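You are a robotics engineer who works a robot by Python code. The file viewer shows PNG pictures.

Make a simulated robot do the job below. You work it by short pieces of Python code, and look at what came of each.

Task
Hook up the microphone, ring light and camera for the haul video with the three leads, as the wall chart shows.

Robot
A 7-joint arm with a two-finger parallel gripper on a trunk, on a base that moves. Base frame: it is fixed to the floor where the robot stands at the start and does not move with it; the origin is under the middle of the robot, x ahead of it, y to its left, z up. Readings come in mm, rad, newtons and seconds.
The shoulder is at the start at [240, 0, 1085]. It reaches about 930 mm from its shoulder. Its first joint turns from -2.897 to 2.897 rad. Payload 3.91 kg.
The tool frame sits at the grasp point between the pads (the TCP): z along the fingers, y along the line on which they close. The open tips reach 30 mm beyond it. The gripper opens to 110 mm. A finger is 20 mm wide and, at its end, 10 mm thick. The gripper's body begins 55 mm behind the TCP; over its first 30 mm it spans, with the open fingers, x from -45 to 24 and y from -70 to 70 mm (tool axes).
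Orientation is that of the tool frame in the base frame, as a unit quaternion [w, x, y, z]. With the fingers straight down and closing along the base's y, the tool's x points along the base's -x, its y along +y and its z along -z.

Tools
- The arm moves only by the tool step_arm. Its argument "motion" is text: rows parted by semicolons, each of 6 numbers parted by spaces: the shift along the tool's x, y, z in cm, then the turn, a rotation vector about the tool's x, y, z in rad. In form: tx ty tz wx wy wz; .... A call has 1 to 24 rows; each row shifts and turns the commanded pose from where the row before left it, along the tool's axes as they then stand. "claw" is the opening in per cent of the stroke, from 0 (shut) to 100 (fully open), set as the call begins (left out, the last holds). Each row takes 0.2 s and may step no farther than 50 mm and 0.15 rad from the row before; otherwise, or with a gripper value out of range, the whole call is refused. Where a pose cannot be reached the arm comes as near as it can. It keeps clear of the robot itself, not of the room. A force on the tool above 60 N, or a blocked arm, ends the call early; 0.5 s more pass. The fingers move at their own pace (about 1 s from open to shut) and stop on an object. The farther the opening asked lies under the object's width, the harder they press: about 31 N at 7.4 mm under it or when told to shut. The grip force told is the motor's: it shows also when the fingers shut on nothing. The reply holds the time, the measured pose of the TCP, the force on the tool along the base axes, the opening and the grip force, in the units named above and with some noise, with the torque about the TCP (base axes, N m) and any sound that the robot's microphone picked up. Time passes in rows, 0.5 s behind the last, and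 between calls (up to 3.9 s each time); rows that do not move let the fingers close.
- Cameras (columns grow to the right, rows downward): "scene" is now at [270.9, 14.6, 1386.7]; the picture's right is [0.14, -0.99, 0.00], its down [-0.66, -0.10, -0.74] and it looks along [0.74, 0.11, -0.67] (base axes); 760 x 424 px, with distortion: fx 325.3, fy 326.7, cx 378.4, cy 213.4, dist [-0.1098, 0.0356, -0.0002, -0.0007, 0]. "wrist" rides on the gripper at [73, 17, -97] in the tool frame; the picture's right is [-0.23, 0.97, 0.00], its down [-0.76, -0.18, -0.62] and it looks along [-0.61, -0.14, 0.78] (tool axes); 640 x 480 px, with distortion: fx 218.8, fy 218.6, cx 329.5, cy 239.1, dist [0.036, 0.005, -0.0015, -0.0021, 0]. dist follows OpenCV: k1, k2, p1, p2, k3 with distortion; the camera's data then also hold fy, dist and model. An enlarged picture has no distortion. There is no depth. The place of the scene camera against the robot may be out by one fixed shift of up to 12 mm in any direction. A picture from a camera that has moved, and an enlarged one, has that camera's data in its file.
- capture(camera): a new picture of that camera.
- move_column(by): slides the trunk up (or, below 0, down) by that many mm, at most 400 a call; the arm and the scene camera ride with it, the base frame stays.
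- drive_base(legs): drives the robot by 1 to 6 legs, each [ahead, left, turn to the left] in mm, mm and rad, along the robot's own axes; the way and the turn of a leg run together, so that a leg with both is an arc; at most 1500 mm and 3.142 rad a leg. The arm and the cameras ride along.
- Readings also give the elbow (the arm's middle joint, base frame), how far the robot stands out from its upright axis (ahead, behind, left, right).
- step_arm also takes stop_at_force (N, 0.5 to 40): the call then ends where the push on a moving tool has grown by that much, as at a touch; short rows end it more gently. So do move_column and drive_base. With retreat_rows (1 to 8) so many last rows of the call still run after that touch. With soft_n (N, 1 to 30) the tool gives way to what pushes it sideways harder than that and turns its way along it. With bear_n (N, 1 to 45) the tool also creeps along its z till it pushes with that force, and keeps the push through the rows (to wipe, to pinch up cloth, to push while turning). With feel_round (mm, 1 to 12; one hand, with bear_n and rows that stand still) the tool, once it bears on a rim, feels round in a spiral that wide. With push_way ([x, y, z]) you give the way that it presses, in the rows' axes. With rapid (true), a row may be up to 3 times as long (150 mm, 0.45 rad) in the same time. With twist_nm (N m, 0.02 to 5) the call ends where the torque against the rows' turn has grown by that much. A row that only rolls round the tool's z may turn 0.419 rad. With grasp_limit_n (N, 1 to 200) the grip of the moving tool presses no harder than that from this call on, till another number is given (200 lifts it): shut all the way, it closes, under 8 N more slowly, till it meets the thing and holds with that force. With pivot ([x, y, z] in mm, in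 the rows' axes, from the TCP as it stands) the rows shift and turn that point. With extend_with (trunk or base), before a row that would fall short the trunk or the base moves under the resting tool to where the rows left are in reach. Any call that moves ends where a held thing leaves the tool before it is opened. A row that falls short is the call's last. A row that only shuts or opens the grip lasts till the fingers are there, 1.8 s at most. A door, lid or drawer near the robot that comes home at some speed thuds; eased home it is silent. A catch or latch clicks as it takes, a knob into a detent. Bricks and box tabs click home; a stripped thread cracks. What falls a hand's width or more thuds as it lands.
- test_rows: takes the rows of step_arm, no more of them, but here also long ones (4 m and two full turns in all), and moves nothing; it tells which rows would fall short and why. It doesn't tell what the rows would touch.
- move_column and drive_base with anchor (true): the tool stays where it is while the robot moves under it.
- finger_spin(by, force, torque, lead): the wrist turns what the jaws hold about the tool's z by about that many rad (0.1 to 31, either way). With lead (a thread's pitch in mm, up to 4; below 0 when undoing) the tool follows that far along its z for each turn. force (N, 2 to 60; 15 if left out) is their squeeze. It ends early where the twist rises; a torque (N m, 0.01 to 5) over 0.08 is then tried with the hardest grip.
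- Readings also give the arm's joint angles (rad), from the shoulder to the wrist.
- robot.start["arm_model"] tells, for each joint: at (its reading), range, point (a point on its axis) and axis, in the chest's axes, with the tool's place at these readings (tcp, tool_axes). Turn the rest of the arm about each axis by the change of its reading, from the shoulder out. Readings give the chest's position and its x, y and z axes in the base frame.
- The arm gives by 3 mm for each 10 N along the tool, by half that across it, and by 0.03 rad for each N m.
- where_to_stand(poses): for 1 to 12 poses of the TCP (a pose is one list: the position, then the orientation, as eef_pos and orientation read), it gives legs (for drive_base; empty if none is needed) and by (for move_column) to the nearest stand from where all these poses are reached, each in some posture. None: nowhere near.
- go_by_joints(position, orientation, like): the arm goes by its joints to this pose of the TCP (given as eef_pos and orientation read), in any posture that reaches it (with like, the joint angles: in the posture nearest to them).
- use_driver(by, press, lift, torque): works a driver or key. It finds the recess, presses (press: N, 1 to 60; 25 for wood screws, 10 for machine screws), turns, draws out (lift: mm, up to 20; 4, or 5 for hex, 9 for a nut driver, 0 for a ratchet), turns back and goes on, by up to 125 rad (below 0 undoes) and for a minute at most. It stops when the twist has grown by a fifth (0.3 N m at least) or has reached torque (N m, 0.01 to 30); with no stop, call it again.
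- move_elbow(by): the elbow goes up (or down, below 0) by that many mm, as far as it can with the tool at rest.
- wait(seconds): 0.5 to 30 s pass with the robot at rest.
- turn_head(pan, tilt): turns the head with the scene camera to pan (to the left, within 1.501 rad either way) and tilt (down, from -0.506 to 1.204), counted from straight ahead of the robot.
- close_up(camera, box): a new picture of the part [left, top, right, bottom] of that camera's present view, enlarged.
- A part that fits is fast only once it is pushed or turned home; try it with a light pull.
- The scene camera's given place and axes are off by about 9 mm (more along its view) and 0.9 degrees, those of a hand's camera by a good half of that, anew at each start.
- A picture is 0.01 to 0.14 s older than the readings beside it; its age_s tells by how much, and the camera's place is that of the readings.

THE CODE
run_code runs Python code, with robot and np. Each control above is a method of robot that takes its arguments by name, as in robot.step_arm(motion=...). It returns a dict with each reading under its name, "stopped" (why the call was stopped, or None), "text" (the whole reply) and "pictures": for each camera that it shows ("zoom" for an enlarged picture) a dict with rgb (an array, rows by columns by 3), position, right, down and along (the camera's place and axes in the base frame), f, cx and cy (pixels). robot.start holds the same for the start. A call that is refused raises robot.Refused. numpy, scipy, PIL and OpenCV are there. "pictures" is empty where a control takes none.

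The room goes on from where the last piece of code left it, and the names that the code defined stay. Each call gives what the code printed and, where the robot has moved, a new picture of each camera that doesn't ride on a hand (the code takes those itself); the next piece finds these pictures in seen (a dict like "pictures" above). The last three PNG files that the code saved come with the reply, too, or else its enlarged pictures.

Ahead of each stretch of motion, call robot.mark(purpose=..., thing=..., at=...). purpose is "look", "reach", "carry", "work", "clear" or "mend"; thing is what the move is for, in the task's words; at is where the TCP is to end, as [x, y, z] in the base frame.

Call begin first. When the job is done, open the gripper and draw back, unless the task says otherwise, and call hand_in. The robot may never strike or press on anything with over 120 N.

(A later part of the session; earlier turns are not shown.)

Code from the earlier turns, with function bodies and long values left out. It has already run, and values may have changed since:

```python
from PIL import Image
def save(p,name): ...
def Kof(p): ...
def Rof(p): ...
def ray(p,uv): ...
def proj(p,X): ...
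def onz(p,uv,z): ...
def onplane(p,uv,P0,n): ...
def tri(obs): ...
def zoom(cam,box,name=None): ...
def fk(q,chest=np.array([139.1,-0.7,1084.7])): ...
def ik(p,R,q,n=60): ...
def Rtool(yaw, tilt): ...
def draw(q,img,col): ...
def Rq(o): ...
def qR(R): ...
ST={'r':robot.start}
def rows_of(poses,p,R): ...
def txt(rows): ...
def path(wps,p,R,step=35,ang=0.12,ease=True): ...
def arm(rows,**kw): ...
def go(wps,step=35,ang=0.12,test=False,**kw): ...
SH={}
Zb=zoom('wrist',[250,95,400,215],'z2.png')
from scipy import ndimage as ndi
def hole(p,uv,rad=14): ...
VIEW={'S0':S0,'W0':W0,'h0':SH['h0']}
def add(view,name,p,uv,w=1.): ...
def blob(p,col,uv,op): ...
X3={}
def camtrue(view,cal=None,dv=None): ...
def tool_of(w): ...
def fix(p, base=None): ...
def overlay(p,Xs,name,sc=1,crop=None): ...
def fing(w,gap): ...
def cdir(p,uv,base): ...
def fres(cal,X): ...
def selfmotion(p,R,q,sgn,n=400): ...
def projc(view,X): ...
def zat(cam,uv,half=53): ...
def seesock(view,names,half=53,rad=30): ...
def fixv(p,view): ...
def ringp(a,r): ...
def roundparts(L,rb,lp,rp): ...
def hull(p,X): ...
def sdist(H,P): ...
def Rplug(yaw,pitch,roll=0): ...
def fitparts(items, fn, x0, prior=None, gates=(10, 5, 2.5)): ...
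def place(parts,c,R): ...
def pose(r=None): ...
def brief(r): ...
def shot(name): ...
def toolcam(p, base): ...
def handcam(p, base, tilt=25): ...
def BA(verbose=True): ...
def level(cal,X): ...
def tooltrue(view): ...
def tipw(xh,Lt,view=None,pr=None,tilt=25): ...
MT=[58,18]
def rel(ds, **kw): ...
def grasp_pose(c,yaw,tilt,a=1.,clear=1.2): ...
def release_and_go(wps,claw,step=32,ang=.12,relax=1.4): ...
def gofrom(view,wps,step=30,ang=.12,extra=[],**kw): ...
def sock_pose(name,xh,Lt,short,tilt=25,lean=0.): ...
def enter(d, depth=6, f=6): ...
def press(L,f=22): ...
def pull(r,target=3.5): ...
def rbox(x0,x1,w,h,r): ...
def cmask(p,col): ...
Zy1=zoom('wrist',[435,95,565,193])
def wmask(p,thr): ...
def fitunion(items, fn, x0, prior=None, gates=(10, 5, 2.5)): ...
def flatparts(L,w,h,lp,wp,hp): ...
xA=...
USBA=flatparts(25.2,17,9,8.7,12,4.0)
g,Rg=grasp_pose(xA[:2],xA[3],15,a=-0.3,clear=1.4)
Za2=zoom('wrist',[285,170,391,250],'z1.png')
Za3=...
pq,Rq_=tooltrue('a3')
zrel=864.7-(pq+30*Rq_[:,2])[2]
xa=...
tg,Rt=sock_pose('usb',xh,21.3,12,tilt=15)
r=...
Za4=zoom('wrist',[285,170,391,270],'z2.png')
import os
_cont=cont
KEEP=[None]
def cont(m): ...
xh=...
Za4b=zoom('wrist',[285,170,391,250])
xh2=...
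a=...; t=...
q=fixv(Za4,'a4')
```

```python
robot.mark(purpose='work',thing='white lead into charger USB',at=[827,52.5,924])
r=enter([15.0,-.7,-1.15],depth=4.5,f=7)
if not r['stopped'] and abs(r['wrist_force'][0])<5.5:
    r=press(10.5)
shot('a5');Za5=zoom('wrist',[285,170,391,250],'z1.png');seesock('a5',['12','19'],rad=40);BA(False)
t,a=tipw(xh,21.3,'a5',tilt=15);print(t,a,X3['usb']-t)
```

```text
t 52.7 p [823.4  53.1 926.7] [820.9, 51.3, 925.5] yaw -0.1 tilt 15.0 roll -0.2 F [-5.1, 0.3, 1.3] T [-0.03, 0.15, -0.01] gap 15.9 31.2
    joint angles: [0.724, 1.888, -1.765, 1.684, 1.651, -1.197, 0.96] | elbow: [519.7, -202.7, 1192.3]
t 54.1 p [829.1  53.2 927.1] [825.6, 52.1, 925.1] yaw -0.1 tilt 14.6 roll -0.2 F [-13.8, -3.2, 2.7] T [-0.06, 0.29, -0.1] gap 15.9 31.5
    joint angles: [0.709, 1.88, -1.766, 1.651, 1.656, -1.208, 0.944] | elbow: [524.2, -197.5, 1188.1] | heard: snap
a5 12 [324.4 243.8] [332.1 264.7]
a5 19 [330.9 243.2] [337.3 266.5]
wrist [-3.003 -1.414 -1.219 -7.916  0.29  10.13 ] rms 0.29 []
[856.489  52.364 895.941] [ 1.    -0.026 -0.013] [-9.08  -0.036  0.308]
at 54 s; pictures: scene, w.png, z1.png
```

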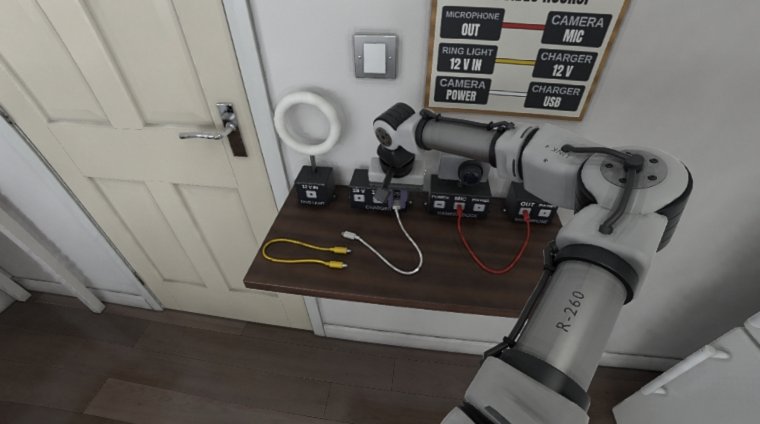

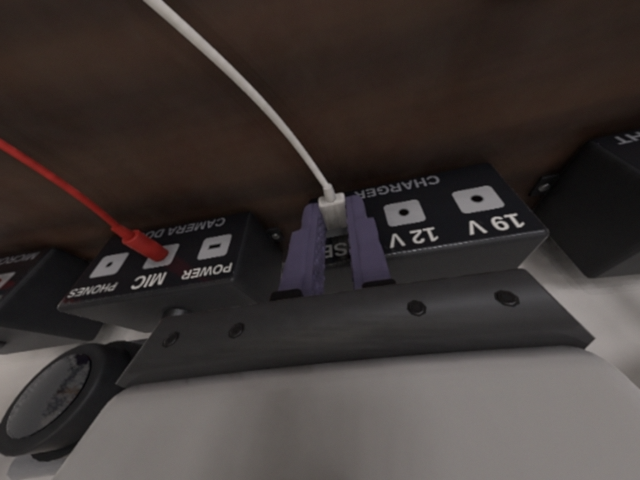

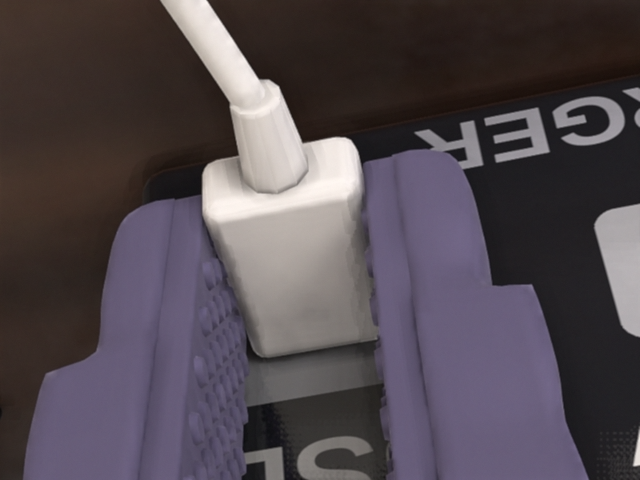

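```python
robot.mark(purpose='work',thing='white lead in charger USB, light pull',at=[826.5,52.3,925.5])
r=pull(r)
shot('a6');seesock('a6',['12','19'],rad=40)
VIEW['S6']=robot.capture(camera='scene')['pictures']['scene'];seesock('S6',['ring','19','pow','ph','mph'],63,18);BA(False)
print(X3['usb']-tipw(xh,21.3,'a6',tilt=15)[0])
Zc1=zoom('scene',[322,218,388,256],'z1.png');Zall=zoom('scene',[300,195,480,295],'z2.png')
USBC=flatparts(25.6,12.8,8.6,6.5,8.2,2.8)
q=fixv(Zc1,'S6');MT[:]=[56,8];ms=ndi.binary_closing(cmask(q,'w')|cmask(q,'m'),iterations=2)
```

```text
t 55.0 p [827.9  52.7 925. ] [825.3, 52.0, 924.9] yaw -0.1 tilt 15.3 roll -0.1 F [-0.8, -0.4, 0.1] T [-0.02, 0.03, 0.0] gap 15.9 31.8
    mean force: [-0.93, -0.48, -0.7] | joint angles: [0.717, 1.881, -1.763, 1.667, 1.644, -1.199, 0.955] | elbow: [524.6, -202.6, 1187.7]
a6 12 [326.2 242.6] [325.9 246.6]
a6 19 [327.6 242.4] [324.5 247.7]
S6 ring [386.4 213.3] [386.5 213.4]
S6 19 [382.4 214. ] [382.6 214. ]
S6 pow [377.5 213.6] [377.3 213.5]
S6 ph [373.  215.1] [373.3 215. ]
S6 mph [373.8 213.2] [374.7 214.1]
wrist [-3.04  -1.425 -1.251 -7.829  0.235 10.14 ] rms 0.28 []
[-9.254 -0.113  0.416]
at 55 s; pictures: scene, w.png, z1.png, z2.png
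```

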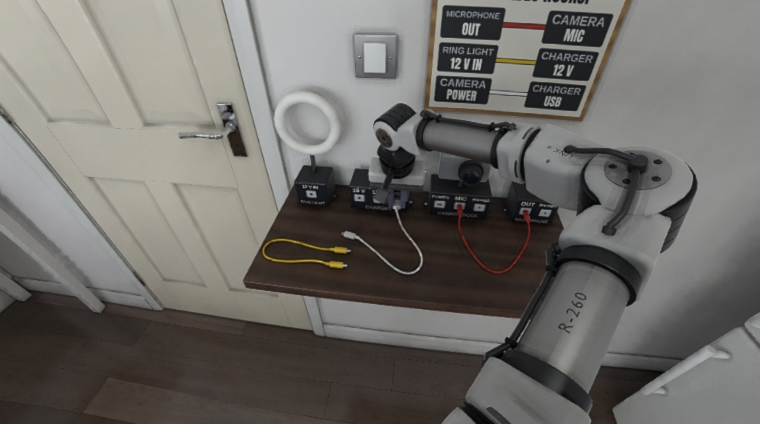

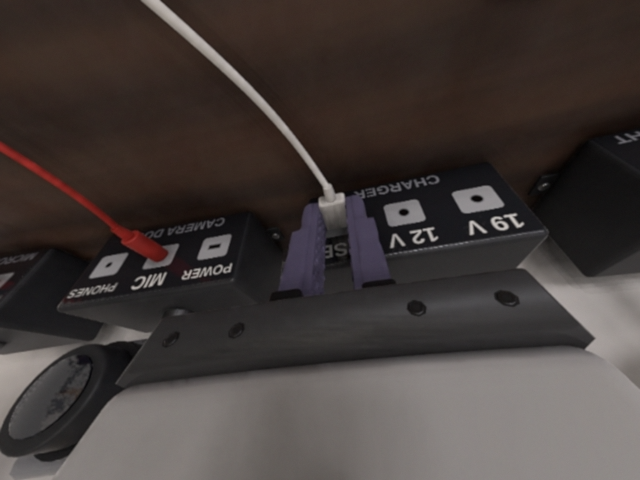

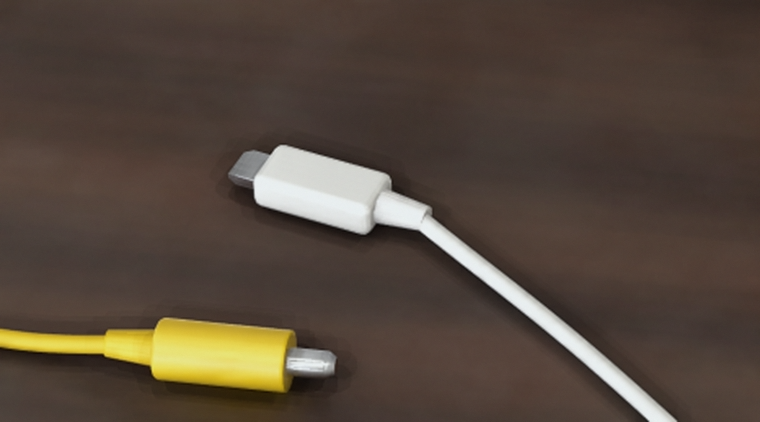

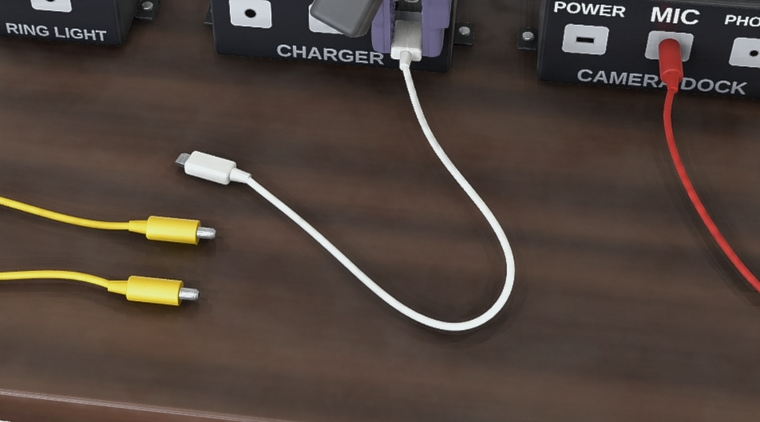

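```python
c=onz(q,(322,189),864.4);t=onz(q,(238,165),864.4);yaw=np.degrees(np.arctan2(*(t-c)[1::-1]))
xC=fitunion([(q,ms)],lambda x,i:place(USBC,[x[0],x[1],864.6],Rplug(x[2],0,x[3])),[c[0],c[1],yaw,0],gates=(12,5,2))
r=rel([(-1.9,0,0),(0,0,0),(0,0,0)])
shot('a7');seesock('a7',['12','19'],rad=40);BA(False);dd=X3['usb']-tipw(xh,21.3,'a7',tilt=15)[0];print(dd)
if r['wrist_force'][0]>1.8 and dd[0]<-8.5:
    g,Rg=grasp_pose(xC[:2],xC[2],20,a=0);hv=g+[0,0,32]
    robot.mark(purpose='reach',thing='white lead, narrow plug',at=hv.tolist())
    r=release_and_go([([780,95,962],Rtool(30,18)),(hv,Rg)],claw=26,ang=.13,step=26)
    shot('c1');Zc2=zoom('wrist',[275,135,395,225],'z1.png')
```

```text
fit [753.89  150.467  76.12    6.371] rms 0.57 [313]
t 55.7 p [827.1  52.6 924.8] [825.1, 51.9, 924.7] yaw -0.0 tilt 15.6 roll 0.1 F [4.7, 1.8, -2.5] T [0.05, -0.07, -0.01] gap 15.9 30.9
    mean force: [3.86, 0.81, -1.54] | joint angles: [0.723, 1.881, -1.761, 1.674, 1.639, -1.194, 0.958] | elbow: [523.6, -203.3, 1188.5]
a7 12 [326.4 242.2] [325.8 240.8]
a7 19 [330.6 242.9] [329.3 242. ]
wrist [-3.042 -1.43  -1.256 -7.795  0.227 10.141] rms 0.28 []
[-9.183 -0.094  0.334]
18 every row is in reach
t 59.8 p [752.2 141.6 926. ] [751.7, 140.7, 926.5] yaw 75.9 tilt 19.6 roll 0.2 F [0.2, 0.5, -0.8] T [0.0, 0.0, 0.02] gap 29.0 0.1
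    joint angles: [0.759, 1.66, -1.562, 1.806, 1.761, -1.23, -0.295] | elbow: [524.3, -221.2, 1119.1]
at 60 s; pictures: scene, fit.png, w.png, z1.png
```

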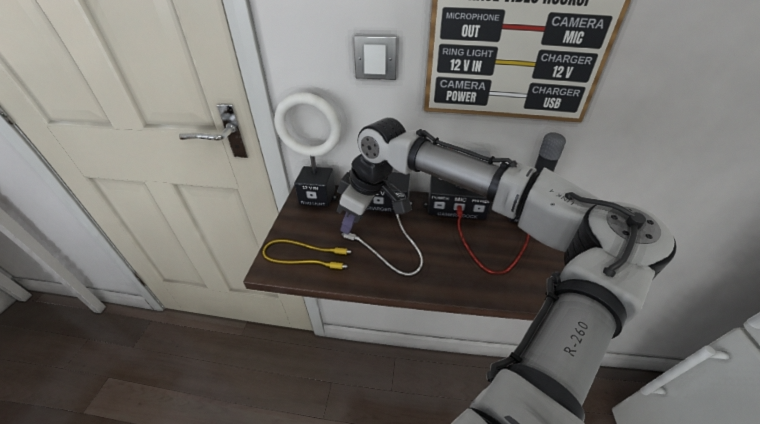

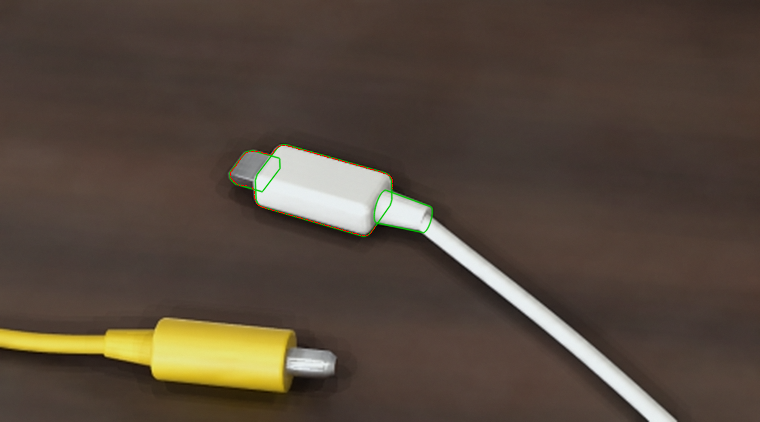

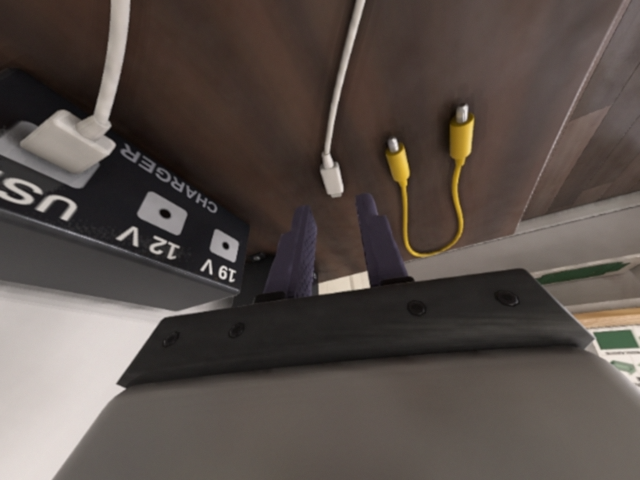

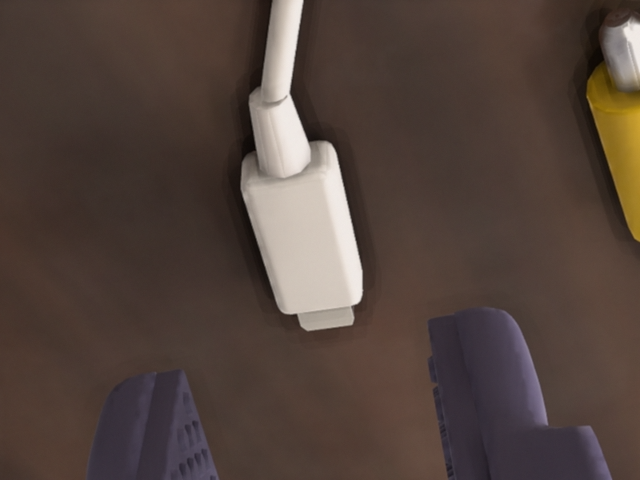

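```python
seesock('c1',['12','19'],rad=40);BA(False)
it=[(fixv(Zc1,'S6'),ms),(fixv(Zc2,'c1'),wmask(Zc2,115))]
xC=fitunion(it,lambda x,i:place(flatparts(*x[6:12]),x[:3],Rplug(*x[3:6])),[753.9,150.5,864.8,76,0,6,25.6,12.8,8.6,6.5,8.2,2.8],gates=(14,5,2))
Image.open('fit.png').save('z3.png')
USBC=flatparts(*xC[6:12]);LC=xC[6]/2+xC[9]
g,Rg=grasp_pose(xC[:2],xC[3],20,a=-0.2,clear=1.1)
robot.mark(purpose='reach',thing='white lead, narrow plug',at=g.tolist())
assert abs(xC[5])<20 and abs(xC[4])<4
r=gofrom('c1',[(g,Rg)],step=9);print(g)
shot('c2');Zc3=zoom('wrist',[285,170,391,250],'z1.png')
if abs(r['wrist_force'][2])<6:
    r=arm([np.zeros(6)],claw=0)
    shot('c3');Zc4=zoom('wrist',[285,170,391,250],'z2.png')
os.utime('z3.png')
```

```text
c1 12 [312.5 245.5] [324.4 251.4]
c1 19 [317.9 244.3] [324.7 247.1]
wrist [-2.994 -1.44  -1.332 -7.701  0.316 10.129] rms 0.29 []
fit [753.705 150.763 864.862  75.908  -0.193   4.958  25.577  12.827   8.409   6.191   8.02    3.085] rms 0.52 [299, 363]
t 60.9 p [750.7 139.9 894.3] [749.8, 140.8, 891.5] yaw 75.8 tilt 20.4 roll -0.0 F [0.8, 0.3, -0.1] T [-0.01, -0.01, -0.02] gap 29.0 0.0
    joint angles: [0.766, 1.607, -1.604, 1.82, 1.696, -1.187, -0.291] | elbow: [523.1, -223.8, 1100.5]
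[751.158 140.618 892.711]
t 61.9 p [750.7 139.9 894.4] [749.8, 140.8, 891.5] yaw 75.8 tilt 20.4 roll -0.0 F [-0.2, -0.4, 0.4] T [0.0, 0.04, 0.0] gap 12.0 30.5
    mean force: [-0.1, 0.14, 0.04] | joint angles: [0.766, 1.607, -1.604, 1.82, 1.696, -1.187, -0.291] | elbow: [523.1, -223.8, 1100.5]
at 62 s; pictures: scene, w.png, z2.png, z3.png
```

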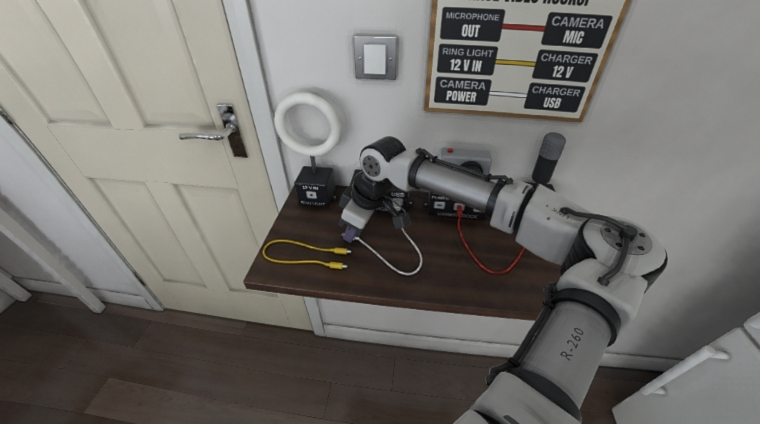

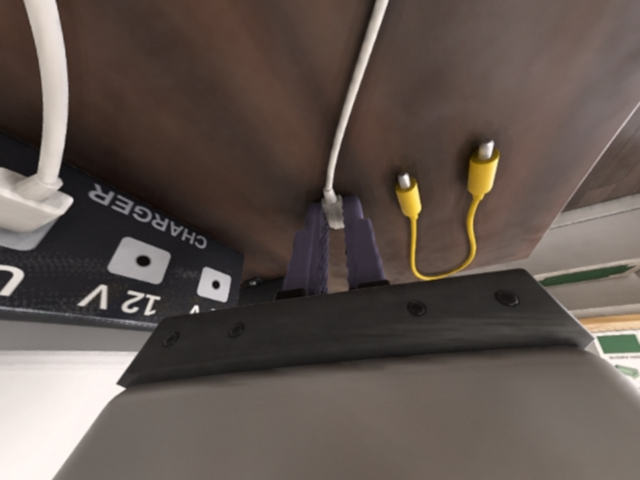

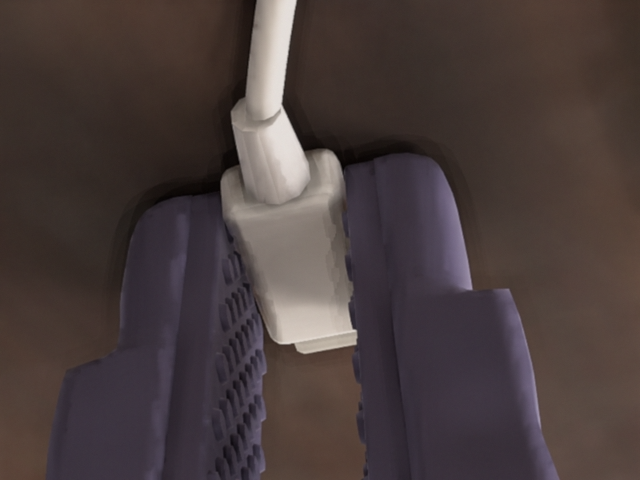

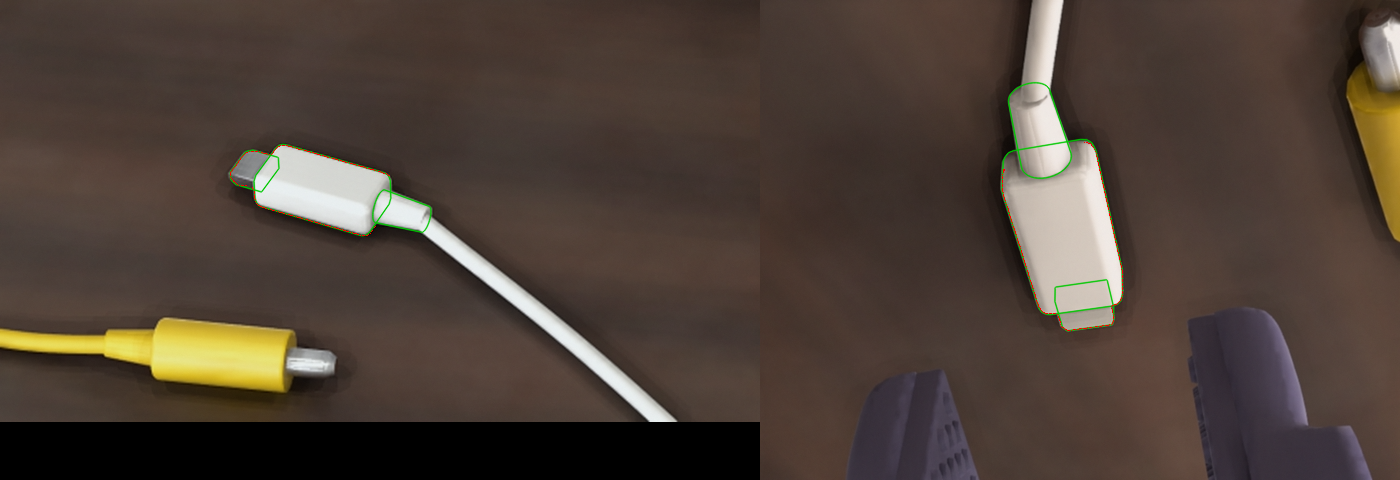

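```python
seesock('c3',['12','19'],rad=45);BA(False);pq,Rq_=tooltrue('c3');zrel=864.8-(pq+30*Rq_[:,2])[2];print(pq,zrel)
xa=fitunion([(handcam(Zc3,SH['c2'],20),wmask(Zc3,82))],lambda x,i:place(USBC,x[:3],Rplug(*x[3:6])),[0,0,zrel,0,0,5],gates=(14,5,2))
Image.open('fit.png').save('z1.png')
KEEP[0]=lambda P:~((P[:,0]>335)&(P[:,1]>165)&(P[:,1]<340))
xh=fitunion([(handcam(Zc4,SH['c3'],20),wmask(Zc4,76))],lambda x,i:place(USBC,x[:3],Rplug(*x[3:6])),[xa[0],0,xa[2],0,xa[4],0],prior=lambda x:np.array([(x[2]-(zrel+xa[2])/2)/.03,x[3]/.2]),gates=(8,4,2))
KEEP[0]=None
```

```text
c3 12 [315.1 243.4] [302.7 249.8]
c3 19 [316. 242.] [308.5 248.6]
wrist [-2.994 -1.428 -1.286 -7.809  0.31  10.077] rms 0.29 []
[750.384 140.456 893.571] -0.6413963557423585
fit [ 0.381 -0.376 -0.157  0.315 -0.747  5.235] rms 0.67 [425]
fit [ 0.311  0.052 -0.395  0.451 -2.088  0.045] rms 0.81 [180]
at 62 s; pictures: z1.png, fit.png
```

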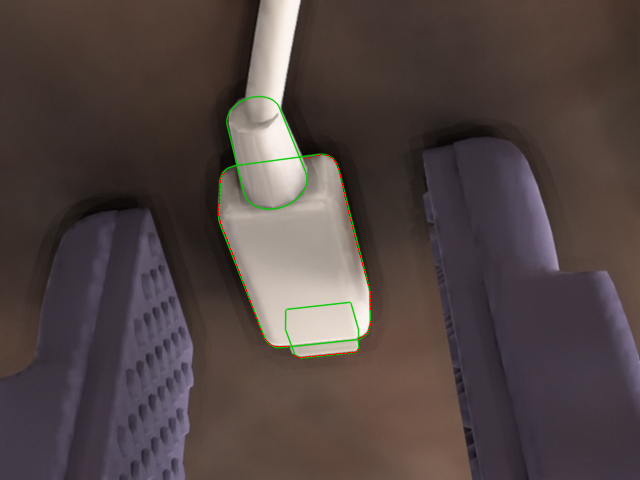

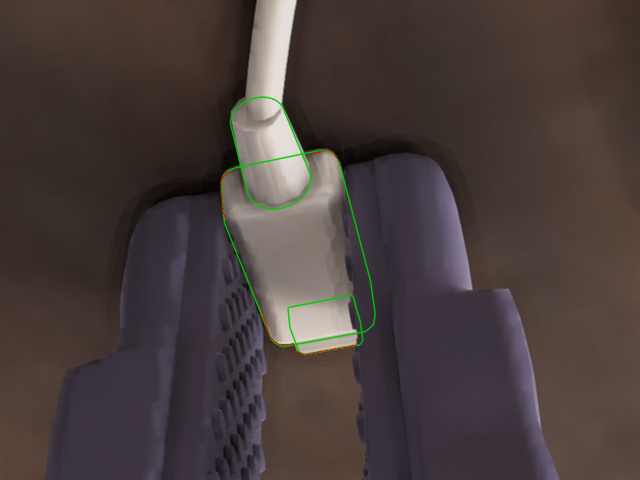

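```python
tg,Rt=sock_pose('pow',xh,LC,12,tilt=20,lean=1.);print(tg)
robot.mark(purpose='carry',thing='white lead to camera POWER',at=tg.tolist())
r=gofrom('c3',[([751,134,925],Rtool(73,20)),([762,60,962],Rtool(42,20)),(tg+[-26,14,18],Rtool(8,21)),(tg,Rt)],step=21,ang=.12)
shot('c4');Zc5=zoom('wrist',[285,170,391,250],'z2.png');seesock('c4',['ph','12'],rad=40);BA(False)
t,a=tipw(xh,LC,'c4',tilt=20);print(t,a,X3['pow']-t,proj(fixv(Zc5,'c4'),X3['pow']))
```

```text
[805.658 -45.717 924.903]
t 65.2 p [806.  -47.5 922.5] [806.3, -47.7, 922.1] yaw -0.2 tilt 20.9 roll -0.1 F [0.2, 0.6, -0.2] T [-0.04, -0.02, 0.01] gap 12.0 30.6
    joint angles: [1.004, 1.81, -1.684, 1.829, 1.492, -1.157, 0.881] | elbow: [457.3, -278.5, 1166.8]
c4 ph [320.1 241.4] [310.5 239.1]
c4 12 [331.3 244.8] [312.6 242. ]
wrist [-3.006 -1.422 -1.368 -7.798  0.156  9.922] rms 0.29 []
[836.147 -46.093 894.317] [ 1.     0.004 -0.02 ] [11.492  0.522  1.854] [[351.32  400.526]]
at 65 s; pictures: scene, w.png, z2.png
```

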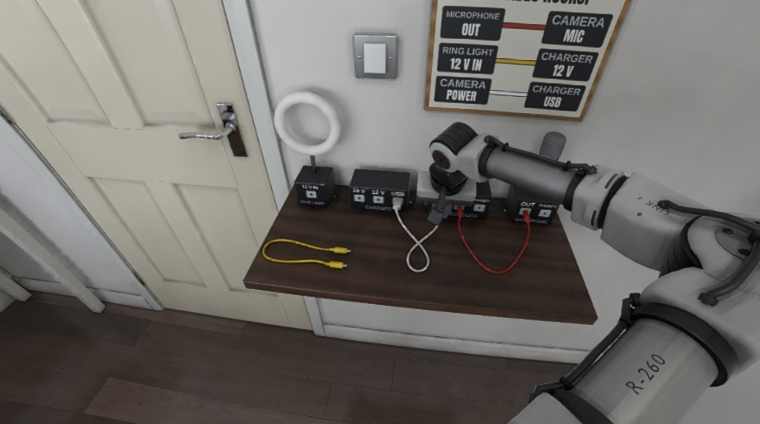

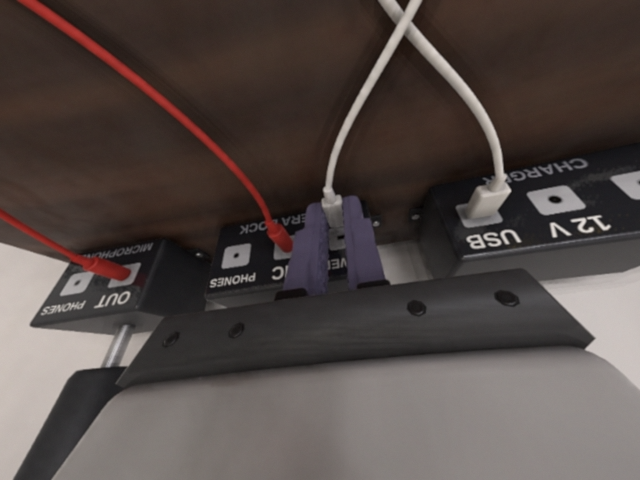

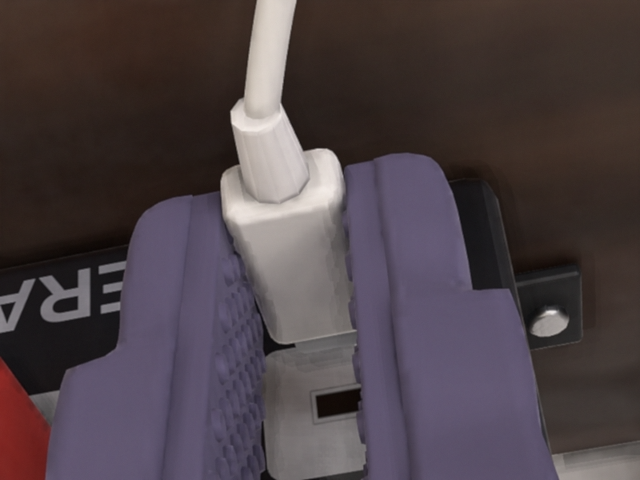

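```python
q=fixv(Zc5,'c4');print([(onplane(q,uv,X3['pow'],[1,0,0])-X3['pow']).round(2) for uv in [(316,396),(318,418),(358,389)]])
robot.mark(purpose='work',thing='white lead into camera POWER',at=[824.5,-45.6,924.5])
r=enter([11.5,.55,1.9],depth=3.5,f=7)
if not r['stopped'] and abs(r['wrist_force'][0])<5.5:
    r=press(9.3)
shot('c5');Zc6=zoom('wrist',[285,170,391,250],'z1.png');seesock('c5',['ph','12'],rad=40);BA(False)
t,a=tipw(xh,LC,'c5',tilt=20);print(t,a,X3['pow']-t)
```

```text
[array([ 0.  , -4.58, -1.64]), array([ 0.  , -4.63,  1.77]), array([ 0.  ,  1.06, -1.58])]
t 66.5 p [818.6 -45.3 925. ] [817.6, -46.1, 923.8] yaw -0.1 tilt 20.5 roll -0.2 F [-6.2, -1.5, -0.4] T [-0.07, 0.19, -0.06] gap 12.0 31.0
    joint angles: [0.969, 1.801, -1.682, 1.773, 1.504, -1.173, 0.855] | elbow: [465.4, -269.4, 1165.2]
c5 ph [318.7 244.2] [314.9 243.4]
c5 12 [331.  244.5] [321.8 242.8]
wrist [-3.005 -1.417 -1.408 -7.815  0.121  9.805] rms 0.29 []
[848.413 -44.708 896.339] [ 1.     0.005 -0.027] [-0.805 -0.891 -0.154]
at 67 s; pictures: scene, w.png, z1.png
```

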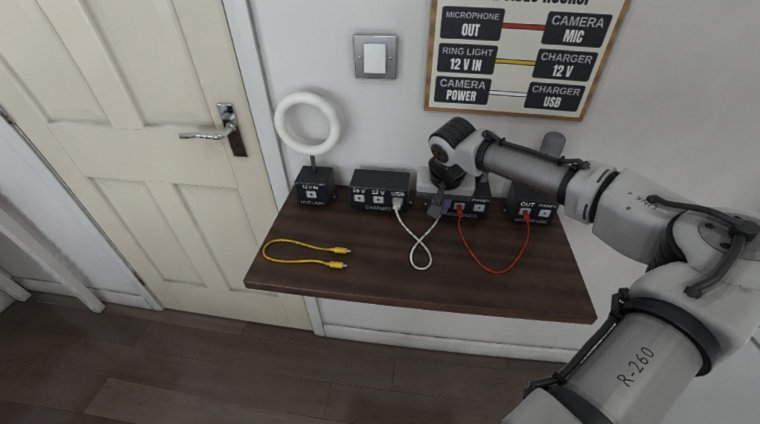

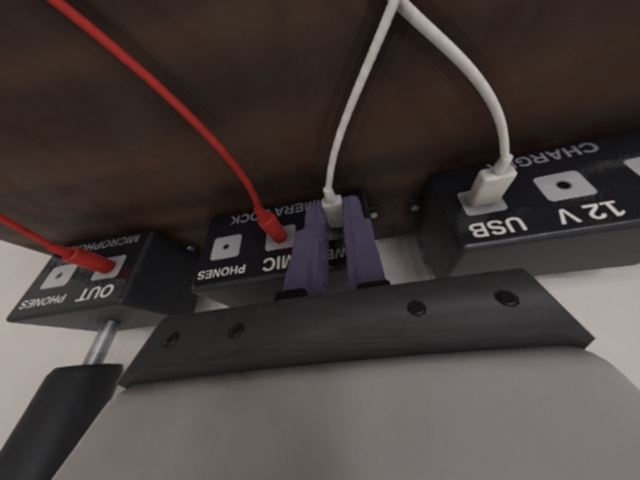

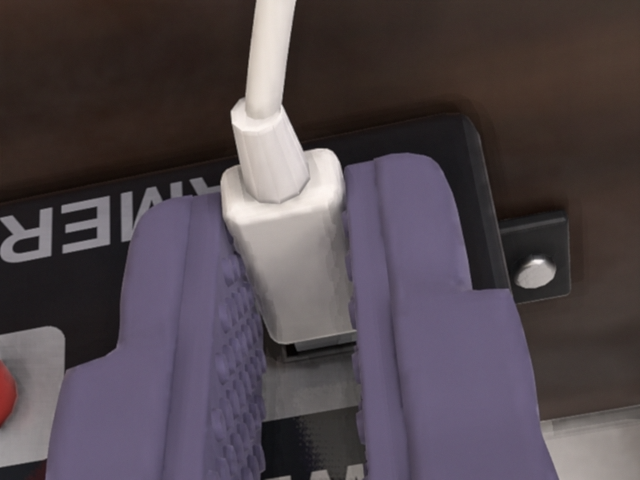

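```python
r=rel([(-1,-.6,0),(0,-.5,0),(1,0,0),(1,0,0)],stop_at_force=8)
shot('c6');Zc7=zoom('wrist',[285,170,391,250],'z1.png');seesock('c6',['ph','12'],rad=40);BA(False)
t,a=tipw(xh,LC,'c6',tilt=20);print(t,a,X3['pow']-t)
```

```text
t 67.7 p [819.8 -45.2 924.1] [820.0, -45.1, 923.6] yaw -0.1 tilt 20.5 roll -0.1 F [-7.0, 0.3, 0.5] T [0.05, 0.19, 0.01] gap 12.0 30.6
    joint angles: [0.97, 1.799, -1.681, 1.77, 1.506, -1.175, 0.848] | elbow: [465.4, -269.4, 1165.2]
c6 ph [315.5 241.3] [317.5 234.6]
c6 12 [333.9 245.5] [319.7 241.1]
wrist [-3.029 -1.408 -1.465 -7.833 -0.062  9.785] rms 0.29 []
[849.182 -44.788 896.261] [ 1.     0.006 -0.028] [-1.596 -0.786 -0.101]
at 68 s; pictures: scene, w.png, z1.png
```

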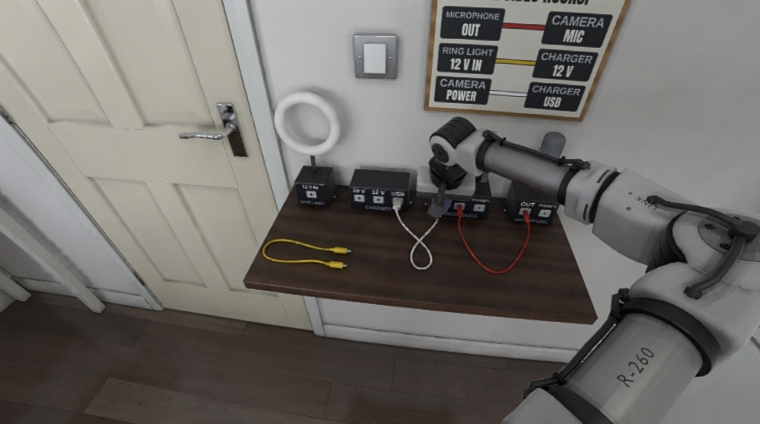

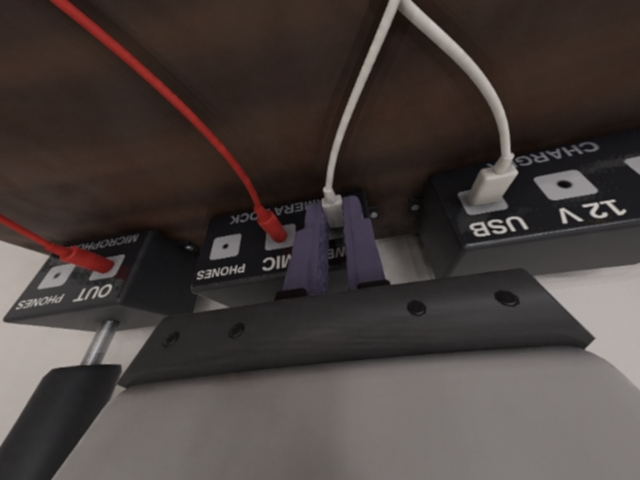

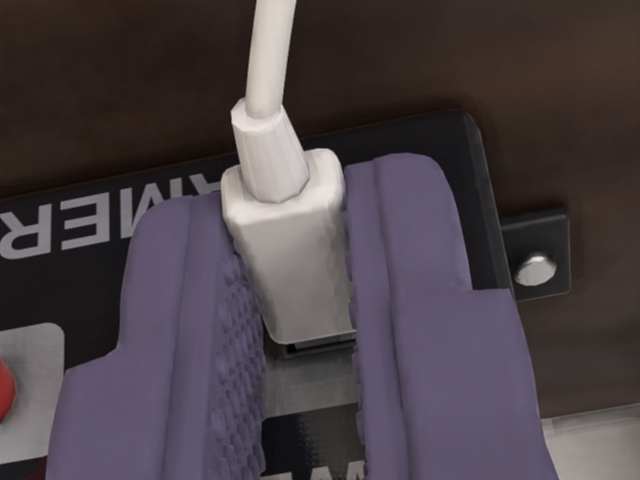

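```python
r=press(7.8,f=15)
shot('c7');Zc8=zoom('wrist',[285,170,391,250],'z1.png');seesock('c7',['ph','12'],rad=40);BA(False)
t,a=tipw(xh,LC,'c7',tilt=20);print(t,a,X3['pow']-t)
```

```text
t 68.8 p [824.1 -44.8 925.5] [822.9, -47.2, 924.1] yaw -0.2 tilt 20.0 roll -0.0 F [-16.4, -0.6, 0.2] T [-0.02, 0.45, 0.02] gap 12.0 31.8
    joint angles: [0.953, 1.813, -1.693, 1.744, 1.532, -1.169, 0.833] | elbow: [470.4, -266.2, 1163.2] | heard: snap
c7 ph [319.9 243.9] [322.8 241.3]
c7 12 [332.6 245.9] [338.5 247.9]
wrist [-3.045 -1.414 -1.455 -7.795 -0.16   9.968] rms 0.30 []
[853.688 -45.139 896.195] [ 0.999  0.006 -0.037] [-6.093 -0.407 -0.057]
at 69 s; pictures: scene, w.png, z1.png
```

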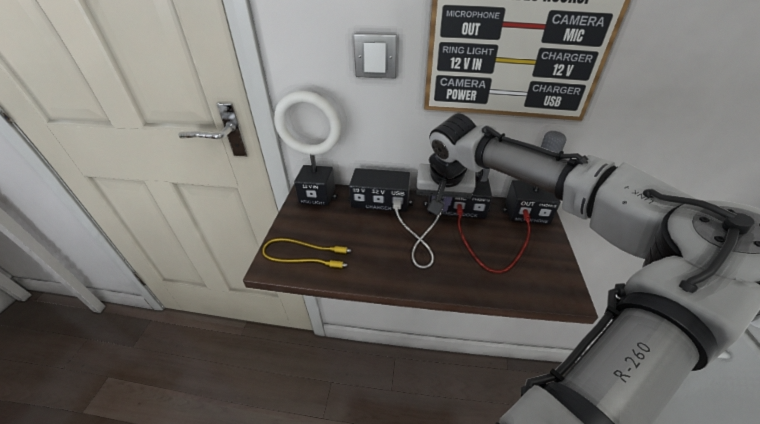

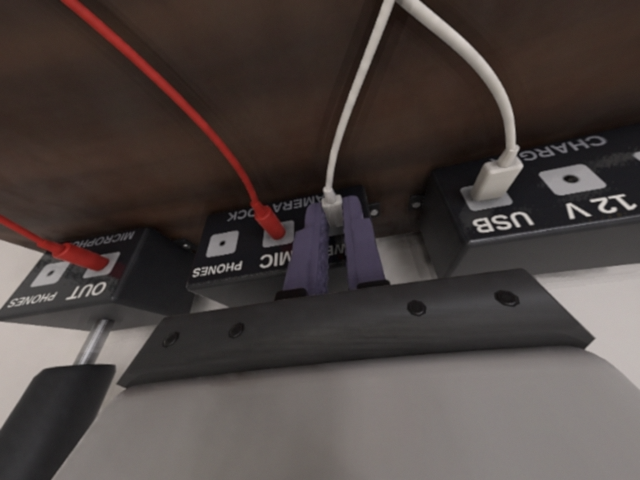

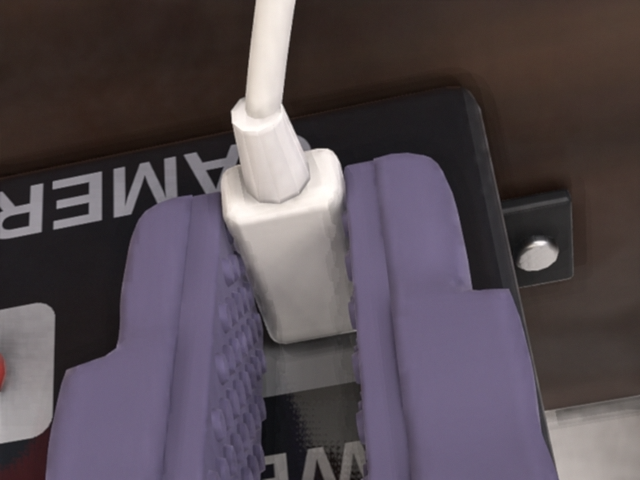

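```python
robot.mark(purpose='work',thing='white lead in camera POWER, light pull',at=[823.5,-45.6,924.5])
r=pull(r,target=4.5)
shot('c8');seesock('c8',['ph','12'],rad=40)
VIEW['S7']=robot.capture(camera='scene')['pictures']['scene'];seesock('S7',['ring','19','12','ph'],63,18);BA(False)
print(X3['pow']-tipw(xh,LC,'c8',tilt=20)[0])
Zy2=zoom('scene',[305,238,371,276]);MT[:]=[88,24]
it=[(fixv(Zb,'h0'),'y'),(fixv(Zy1,'a1'),'y'),(fixv(Zy2,'S7'),'y')]
xY=[]
for c0 in ([666,162,867],[706,161,867]):
    xY.append(fitparts(it,lambda x,i:place(roundparts(*x[5:9]),x[:3],Rplug(x[3],x[4])),c0+[-90,0,26,6.5,9.5,2.75],gates=(16,7,3)))
g,Rg=grasp_pose(xY[1][:2],xY[1][3],15,a=0);hv=g+[0,0,32]
p,R=pose();wpsY=[([770,20,972],Rtool(-12,18)),([722,130,968],Rtool(-62,15)),(hv,Rg)]
rows=path([(p+[-12,0,24],R)]+wpsY,p,R,32,.13);print(robot.test_rows(motion=txt(rows))['text'])
q=np.array(ST['r']['joint angles'])
for w in wpsY:q,e,P=ik(np.array(w[0],float),w[1],q);print(q,e)
```

```text
t 69.7 p [824.  -45.8 924.6] [823.0, -46.4, 924.1] yaw -0.0 tilt 21.3 roll -0.1 F [5.0, 1.2, -1.3] T [0.01, -0.1, 0.03] gap 12.0 31.7
    mean force: [3.28, 0.7, -0.96] | joint angles: [0.969, 1.813, -1.689, 1.768, 1.508, -1.152, 0.852] | elbow: [469.4, -270.0, 1163.9]
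c8 ph [317.3 244.4] [316.7 246.2]
c8 12 [332.2 245.5] [321.2 245.5]
S7 ring [385.8 216.6] [385.8 216.8]
S7 19 [382.3 214.5] [382.4 214.7]
S7 12 [381.3 214.4] [381.4 214.4]
S7 ph [374.2 212.6] [374.3 212.5]
wrist [-3.046 -1.406 -1.492 -7.824 -0.15   9.811] rms 0.30 []
[-6.179 -0.324 -0.085]
fit [666.081 160.908 866.878 -89.766   0.807  25.845   5.888   9.105   2.41 ] rms 1.14 [(0, 'body', 220), (0, 'pin', 63), (1, 'body', 419), (1, 'pin', 9), (2, 'body', 260), (2, 'pin', 82)]
fit [705.892 160.416 866.929 -90.001   0.995  26.164   5.855   8.768   2.536] rms 1.16 [(0, 'body', 178), (0, 'pin', 54), (1, 'body', 360), (1, 'pin', 43), (2, 'body', 258), (2, 'pin', 77)]
every row is in reach
[ 0.896  1.932 -1.615  1.896  1.602 -1.305  1.239] 2.5483137506553955e-13
[ 0.545  2.007 -1.705  1.819  1.773 -1.521  2.308] 1.632702903446565e-13
[ 0.395  1.956 -1.812  1.739  1.843 -1.535  2.83 ] 1.632702903446565e-13
at 70 s; pictures: scene, w.png
```

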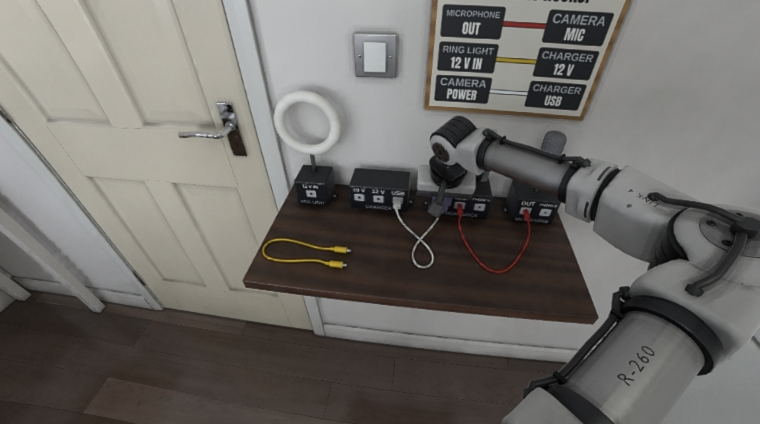

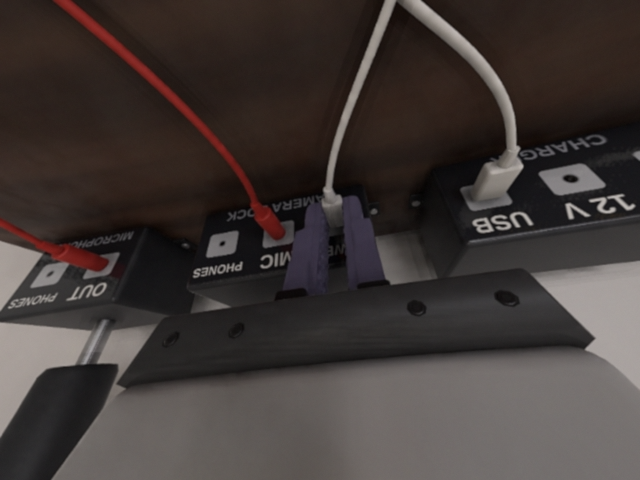

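```python
g,Rg=grasp_pose(xY[1][:2],xY[1][3],18,a=0);hv=g+[0,0,32]
robot.mark(purpose='reach',thing='yellow lead, first plug',at=hv.tolist())
r=release_and_go([([770,20,975],Rtool(-12,19)),([722,130,968],Rtool(-62,18)),(hv,Rg)],claw=24,ang=.13)
shot('y1');Zy3=zoom('wrist',[265,135,395,233],'z1.png')
seesock('y1',['12','19'],rad=40);BA(False)
it=[(fixv(Zb,'h0'),'y'),(fixv(Zy3,'y1'),'y'),(fixv(Zy2,'S7'),'y')]
xy=fitparts(it,lambda x,i:place(roundparts(*x[5:9]),x[:3],Rplug(x[3],x[4])),xY[1],gates=(14,6,3))
```

```text
18 every row is in reach
t 73.7 p [705.7 168.9 925.6] [704.8, 169.1, 925.2] yaw -90.1 tilt 18.3 roll -0.2 F [-0.1, -1.1, 0.6] T [0.01, -0.04, 0.02] gap 26.7 0.1
    joint angles: [0.382, 1.868, -1.742, 1.724, 1.761, -1.672, 2.868] | elbow: [573.4, -96.0, 1185.0]
y1 12 [329.5 245.1] [335.7 249.1]
y1 19 [332.9 245.6] [339.9 250.6]
wrist [-3.053 -1.391 -1.471 -7.912  0.094  9.833] rms 0.30 []
fit [706.375 160.121 866.564 -90.313   1.335  26.091   6.023   8.798   2.274] rms 1.07 [(0, 'body', 182), (0, 'pin', 51), (1, 'body', 355), (1, 'pin', 44), (2, 'body', 254), (2, 'pin', 74)]
at 74 s; pictures: scene, w.png, z1.png
```

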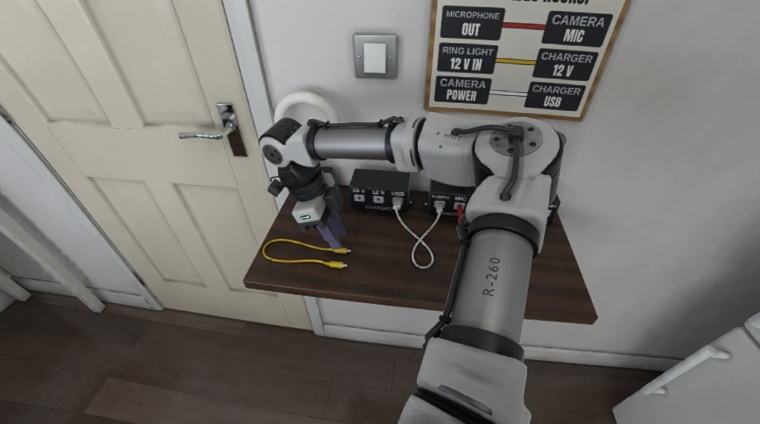

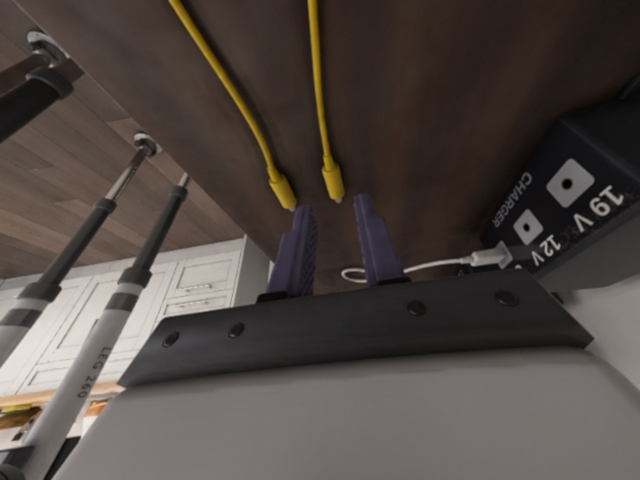

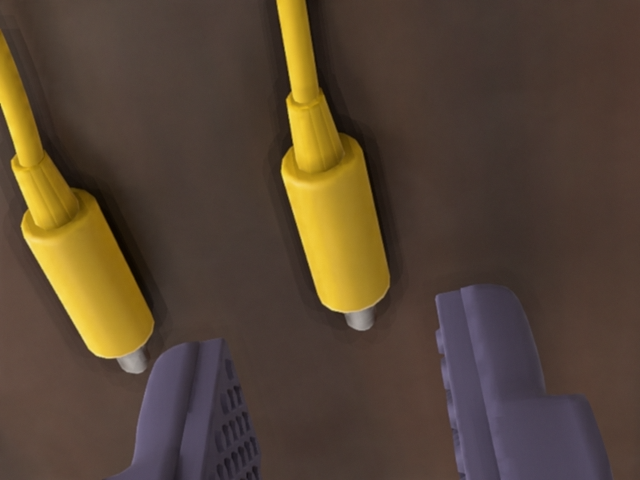

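```python
YEL=roundparts(26,6.0,9.0,2.6);LY=22.
g,Rg=grasp_pose(xy[:2],xy[3],18,a=0,clear=1.6)
robot.mark(purpose='reach',thing='yellow lead, first plug',at=g.tolist())
r=gofrom('y1',[(g,Rg)],step=9);print(g)
shot('y2');Zy4=zoom('wrist',[285,170,391,250],'z1.png')
if abs(r['wrist_force'][2])<6:
    r=arm([np.zeros(6)],claw=0)
    shot('y3');Zy5=zoom('wrist',[285,170,391,250],'z2.png')
    seesock('y3',['12','19'],rad=45);BA(False);pq,Rq_=tooltrue('y3');zrel=866.3-(pq+30*Rq_[:,2])[2];print(pq,zrel)
    MT[:]=[80,22]
    xa=fitparts([(handcam(Zy4,SH['y2'],18),'y')],lambda x,i:place(YEL,x[:3],Rplug(x[3],x[4])),[0,0,zrel,0,0],gates=(16,5,2))
    xh=fitparts([(handcam(Zy5,SH['y3'],18),'y')],lambda x,i:place(YEL,x[:3],Rplug(x[3],x[4])),[xa[0],0,xa[2],0,xa[4]],prior=lambda x:np.array([(x[2]-(zrel+xa[2])/2)/.03,x[3]/.2]),gates=(7,4,2))
```

```text
t 74.9 p [706.6 168.5 893.4] [705.5, 168.8, 893.4] yaw -90.0 tilt 17.6 roll 0.0 F [0.4, 0.2, 0.9] T [-0.03, 0.03, 0.03] gap 26.7 0.0
    joint angles: [0.38, 1.819, -1.777, 1.735, 1.705, -1.632, 2.882] | elbow: [576.2, -98.6, 1163.6]
[706.425 169.392 893.222]
t 75.7 p [706.7 168.6 893.5] [705.6, 168.9, 893.5] yaw -90.0 tilt 17.6 roll 0.0 F [0.0, 0.5, 0.5] T [-0.03, -0.01, 0.0] gap 10.8 31.0
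    mean force: [0.25, 0.06, -0.11] | joint angles: [0.38, 1.817, -1.775, 1.733, 1.705, -1.632, 2.882] | elbow: [578.2, -97.9, 1165.7]
y3 12 [332.6 241.1] [330.7 239. ]
y3 19 [421.3 244.9] [415.2 242.9]
wrist [-3.034 -1.344 -1.484 -8.205  0.187  9.893] rms 0.30 []
[706.679 168.77  893.83 ] 1.0599641266155686
fit [ 1.088 -0.105  0.246  0.202  1.898] rms 0.60 [(0, 'body', 453), (0, 'pin', 45)]
fit [ 0.928 -0.141  0.661  0.152  2.284] rms 0.74 [(0, 'body', 274), (0, 'pin', 39)]
at 76 s; pictures: scene, w.png, z2.png, fit.png
```

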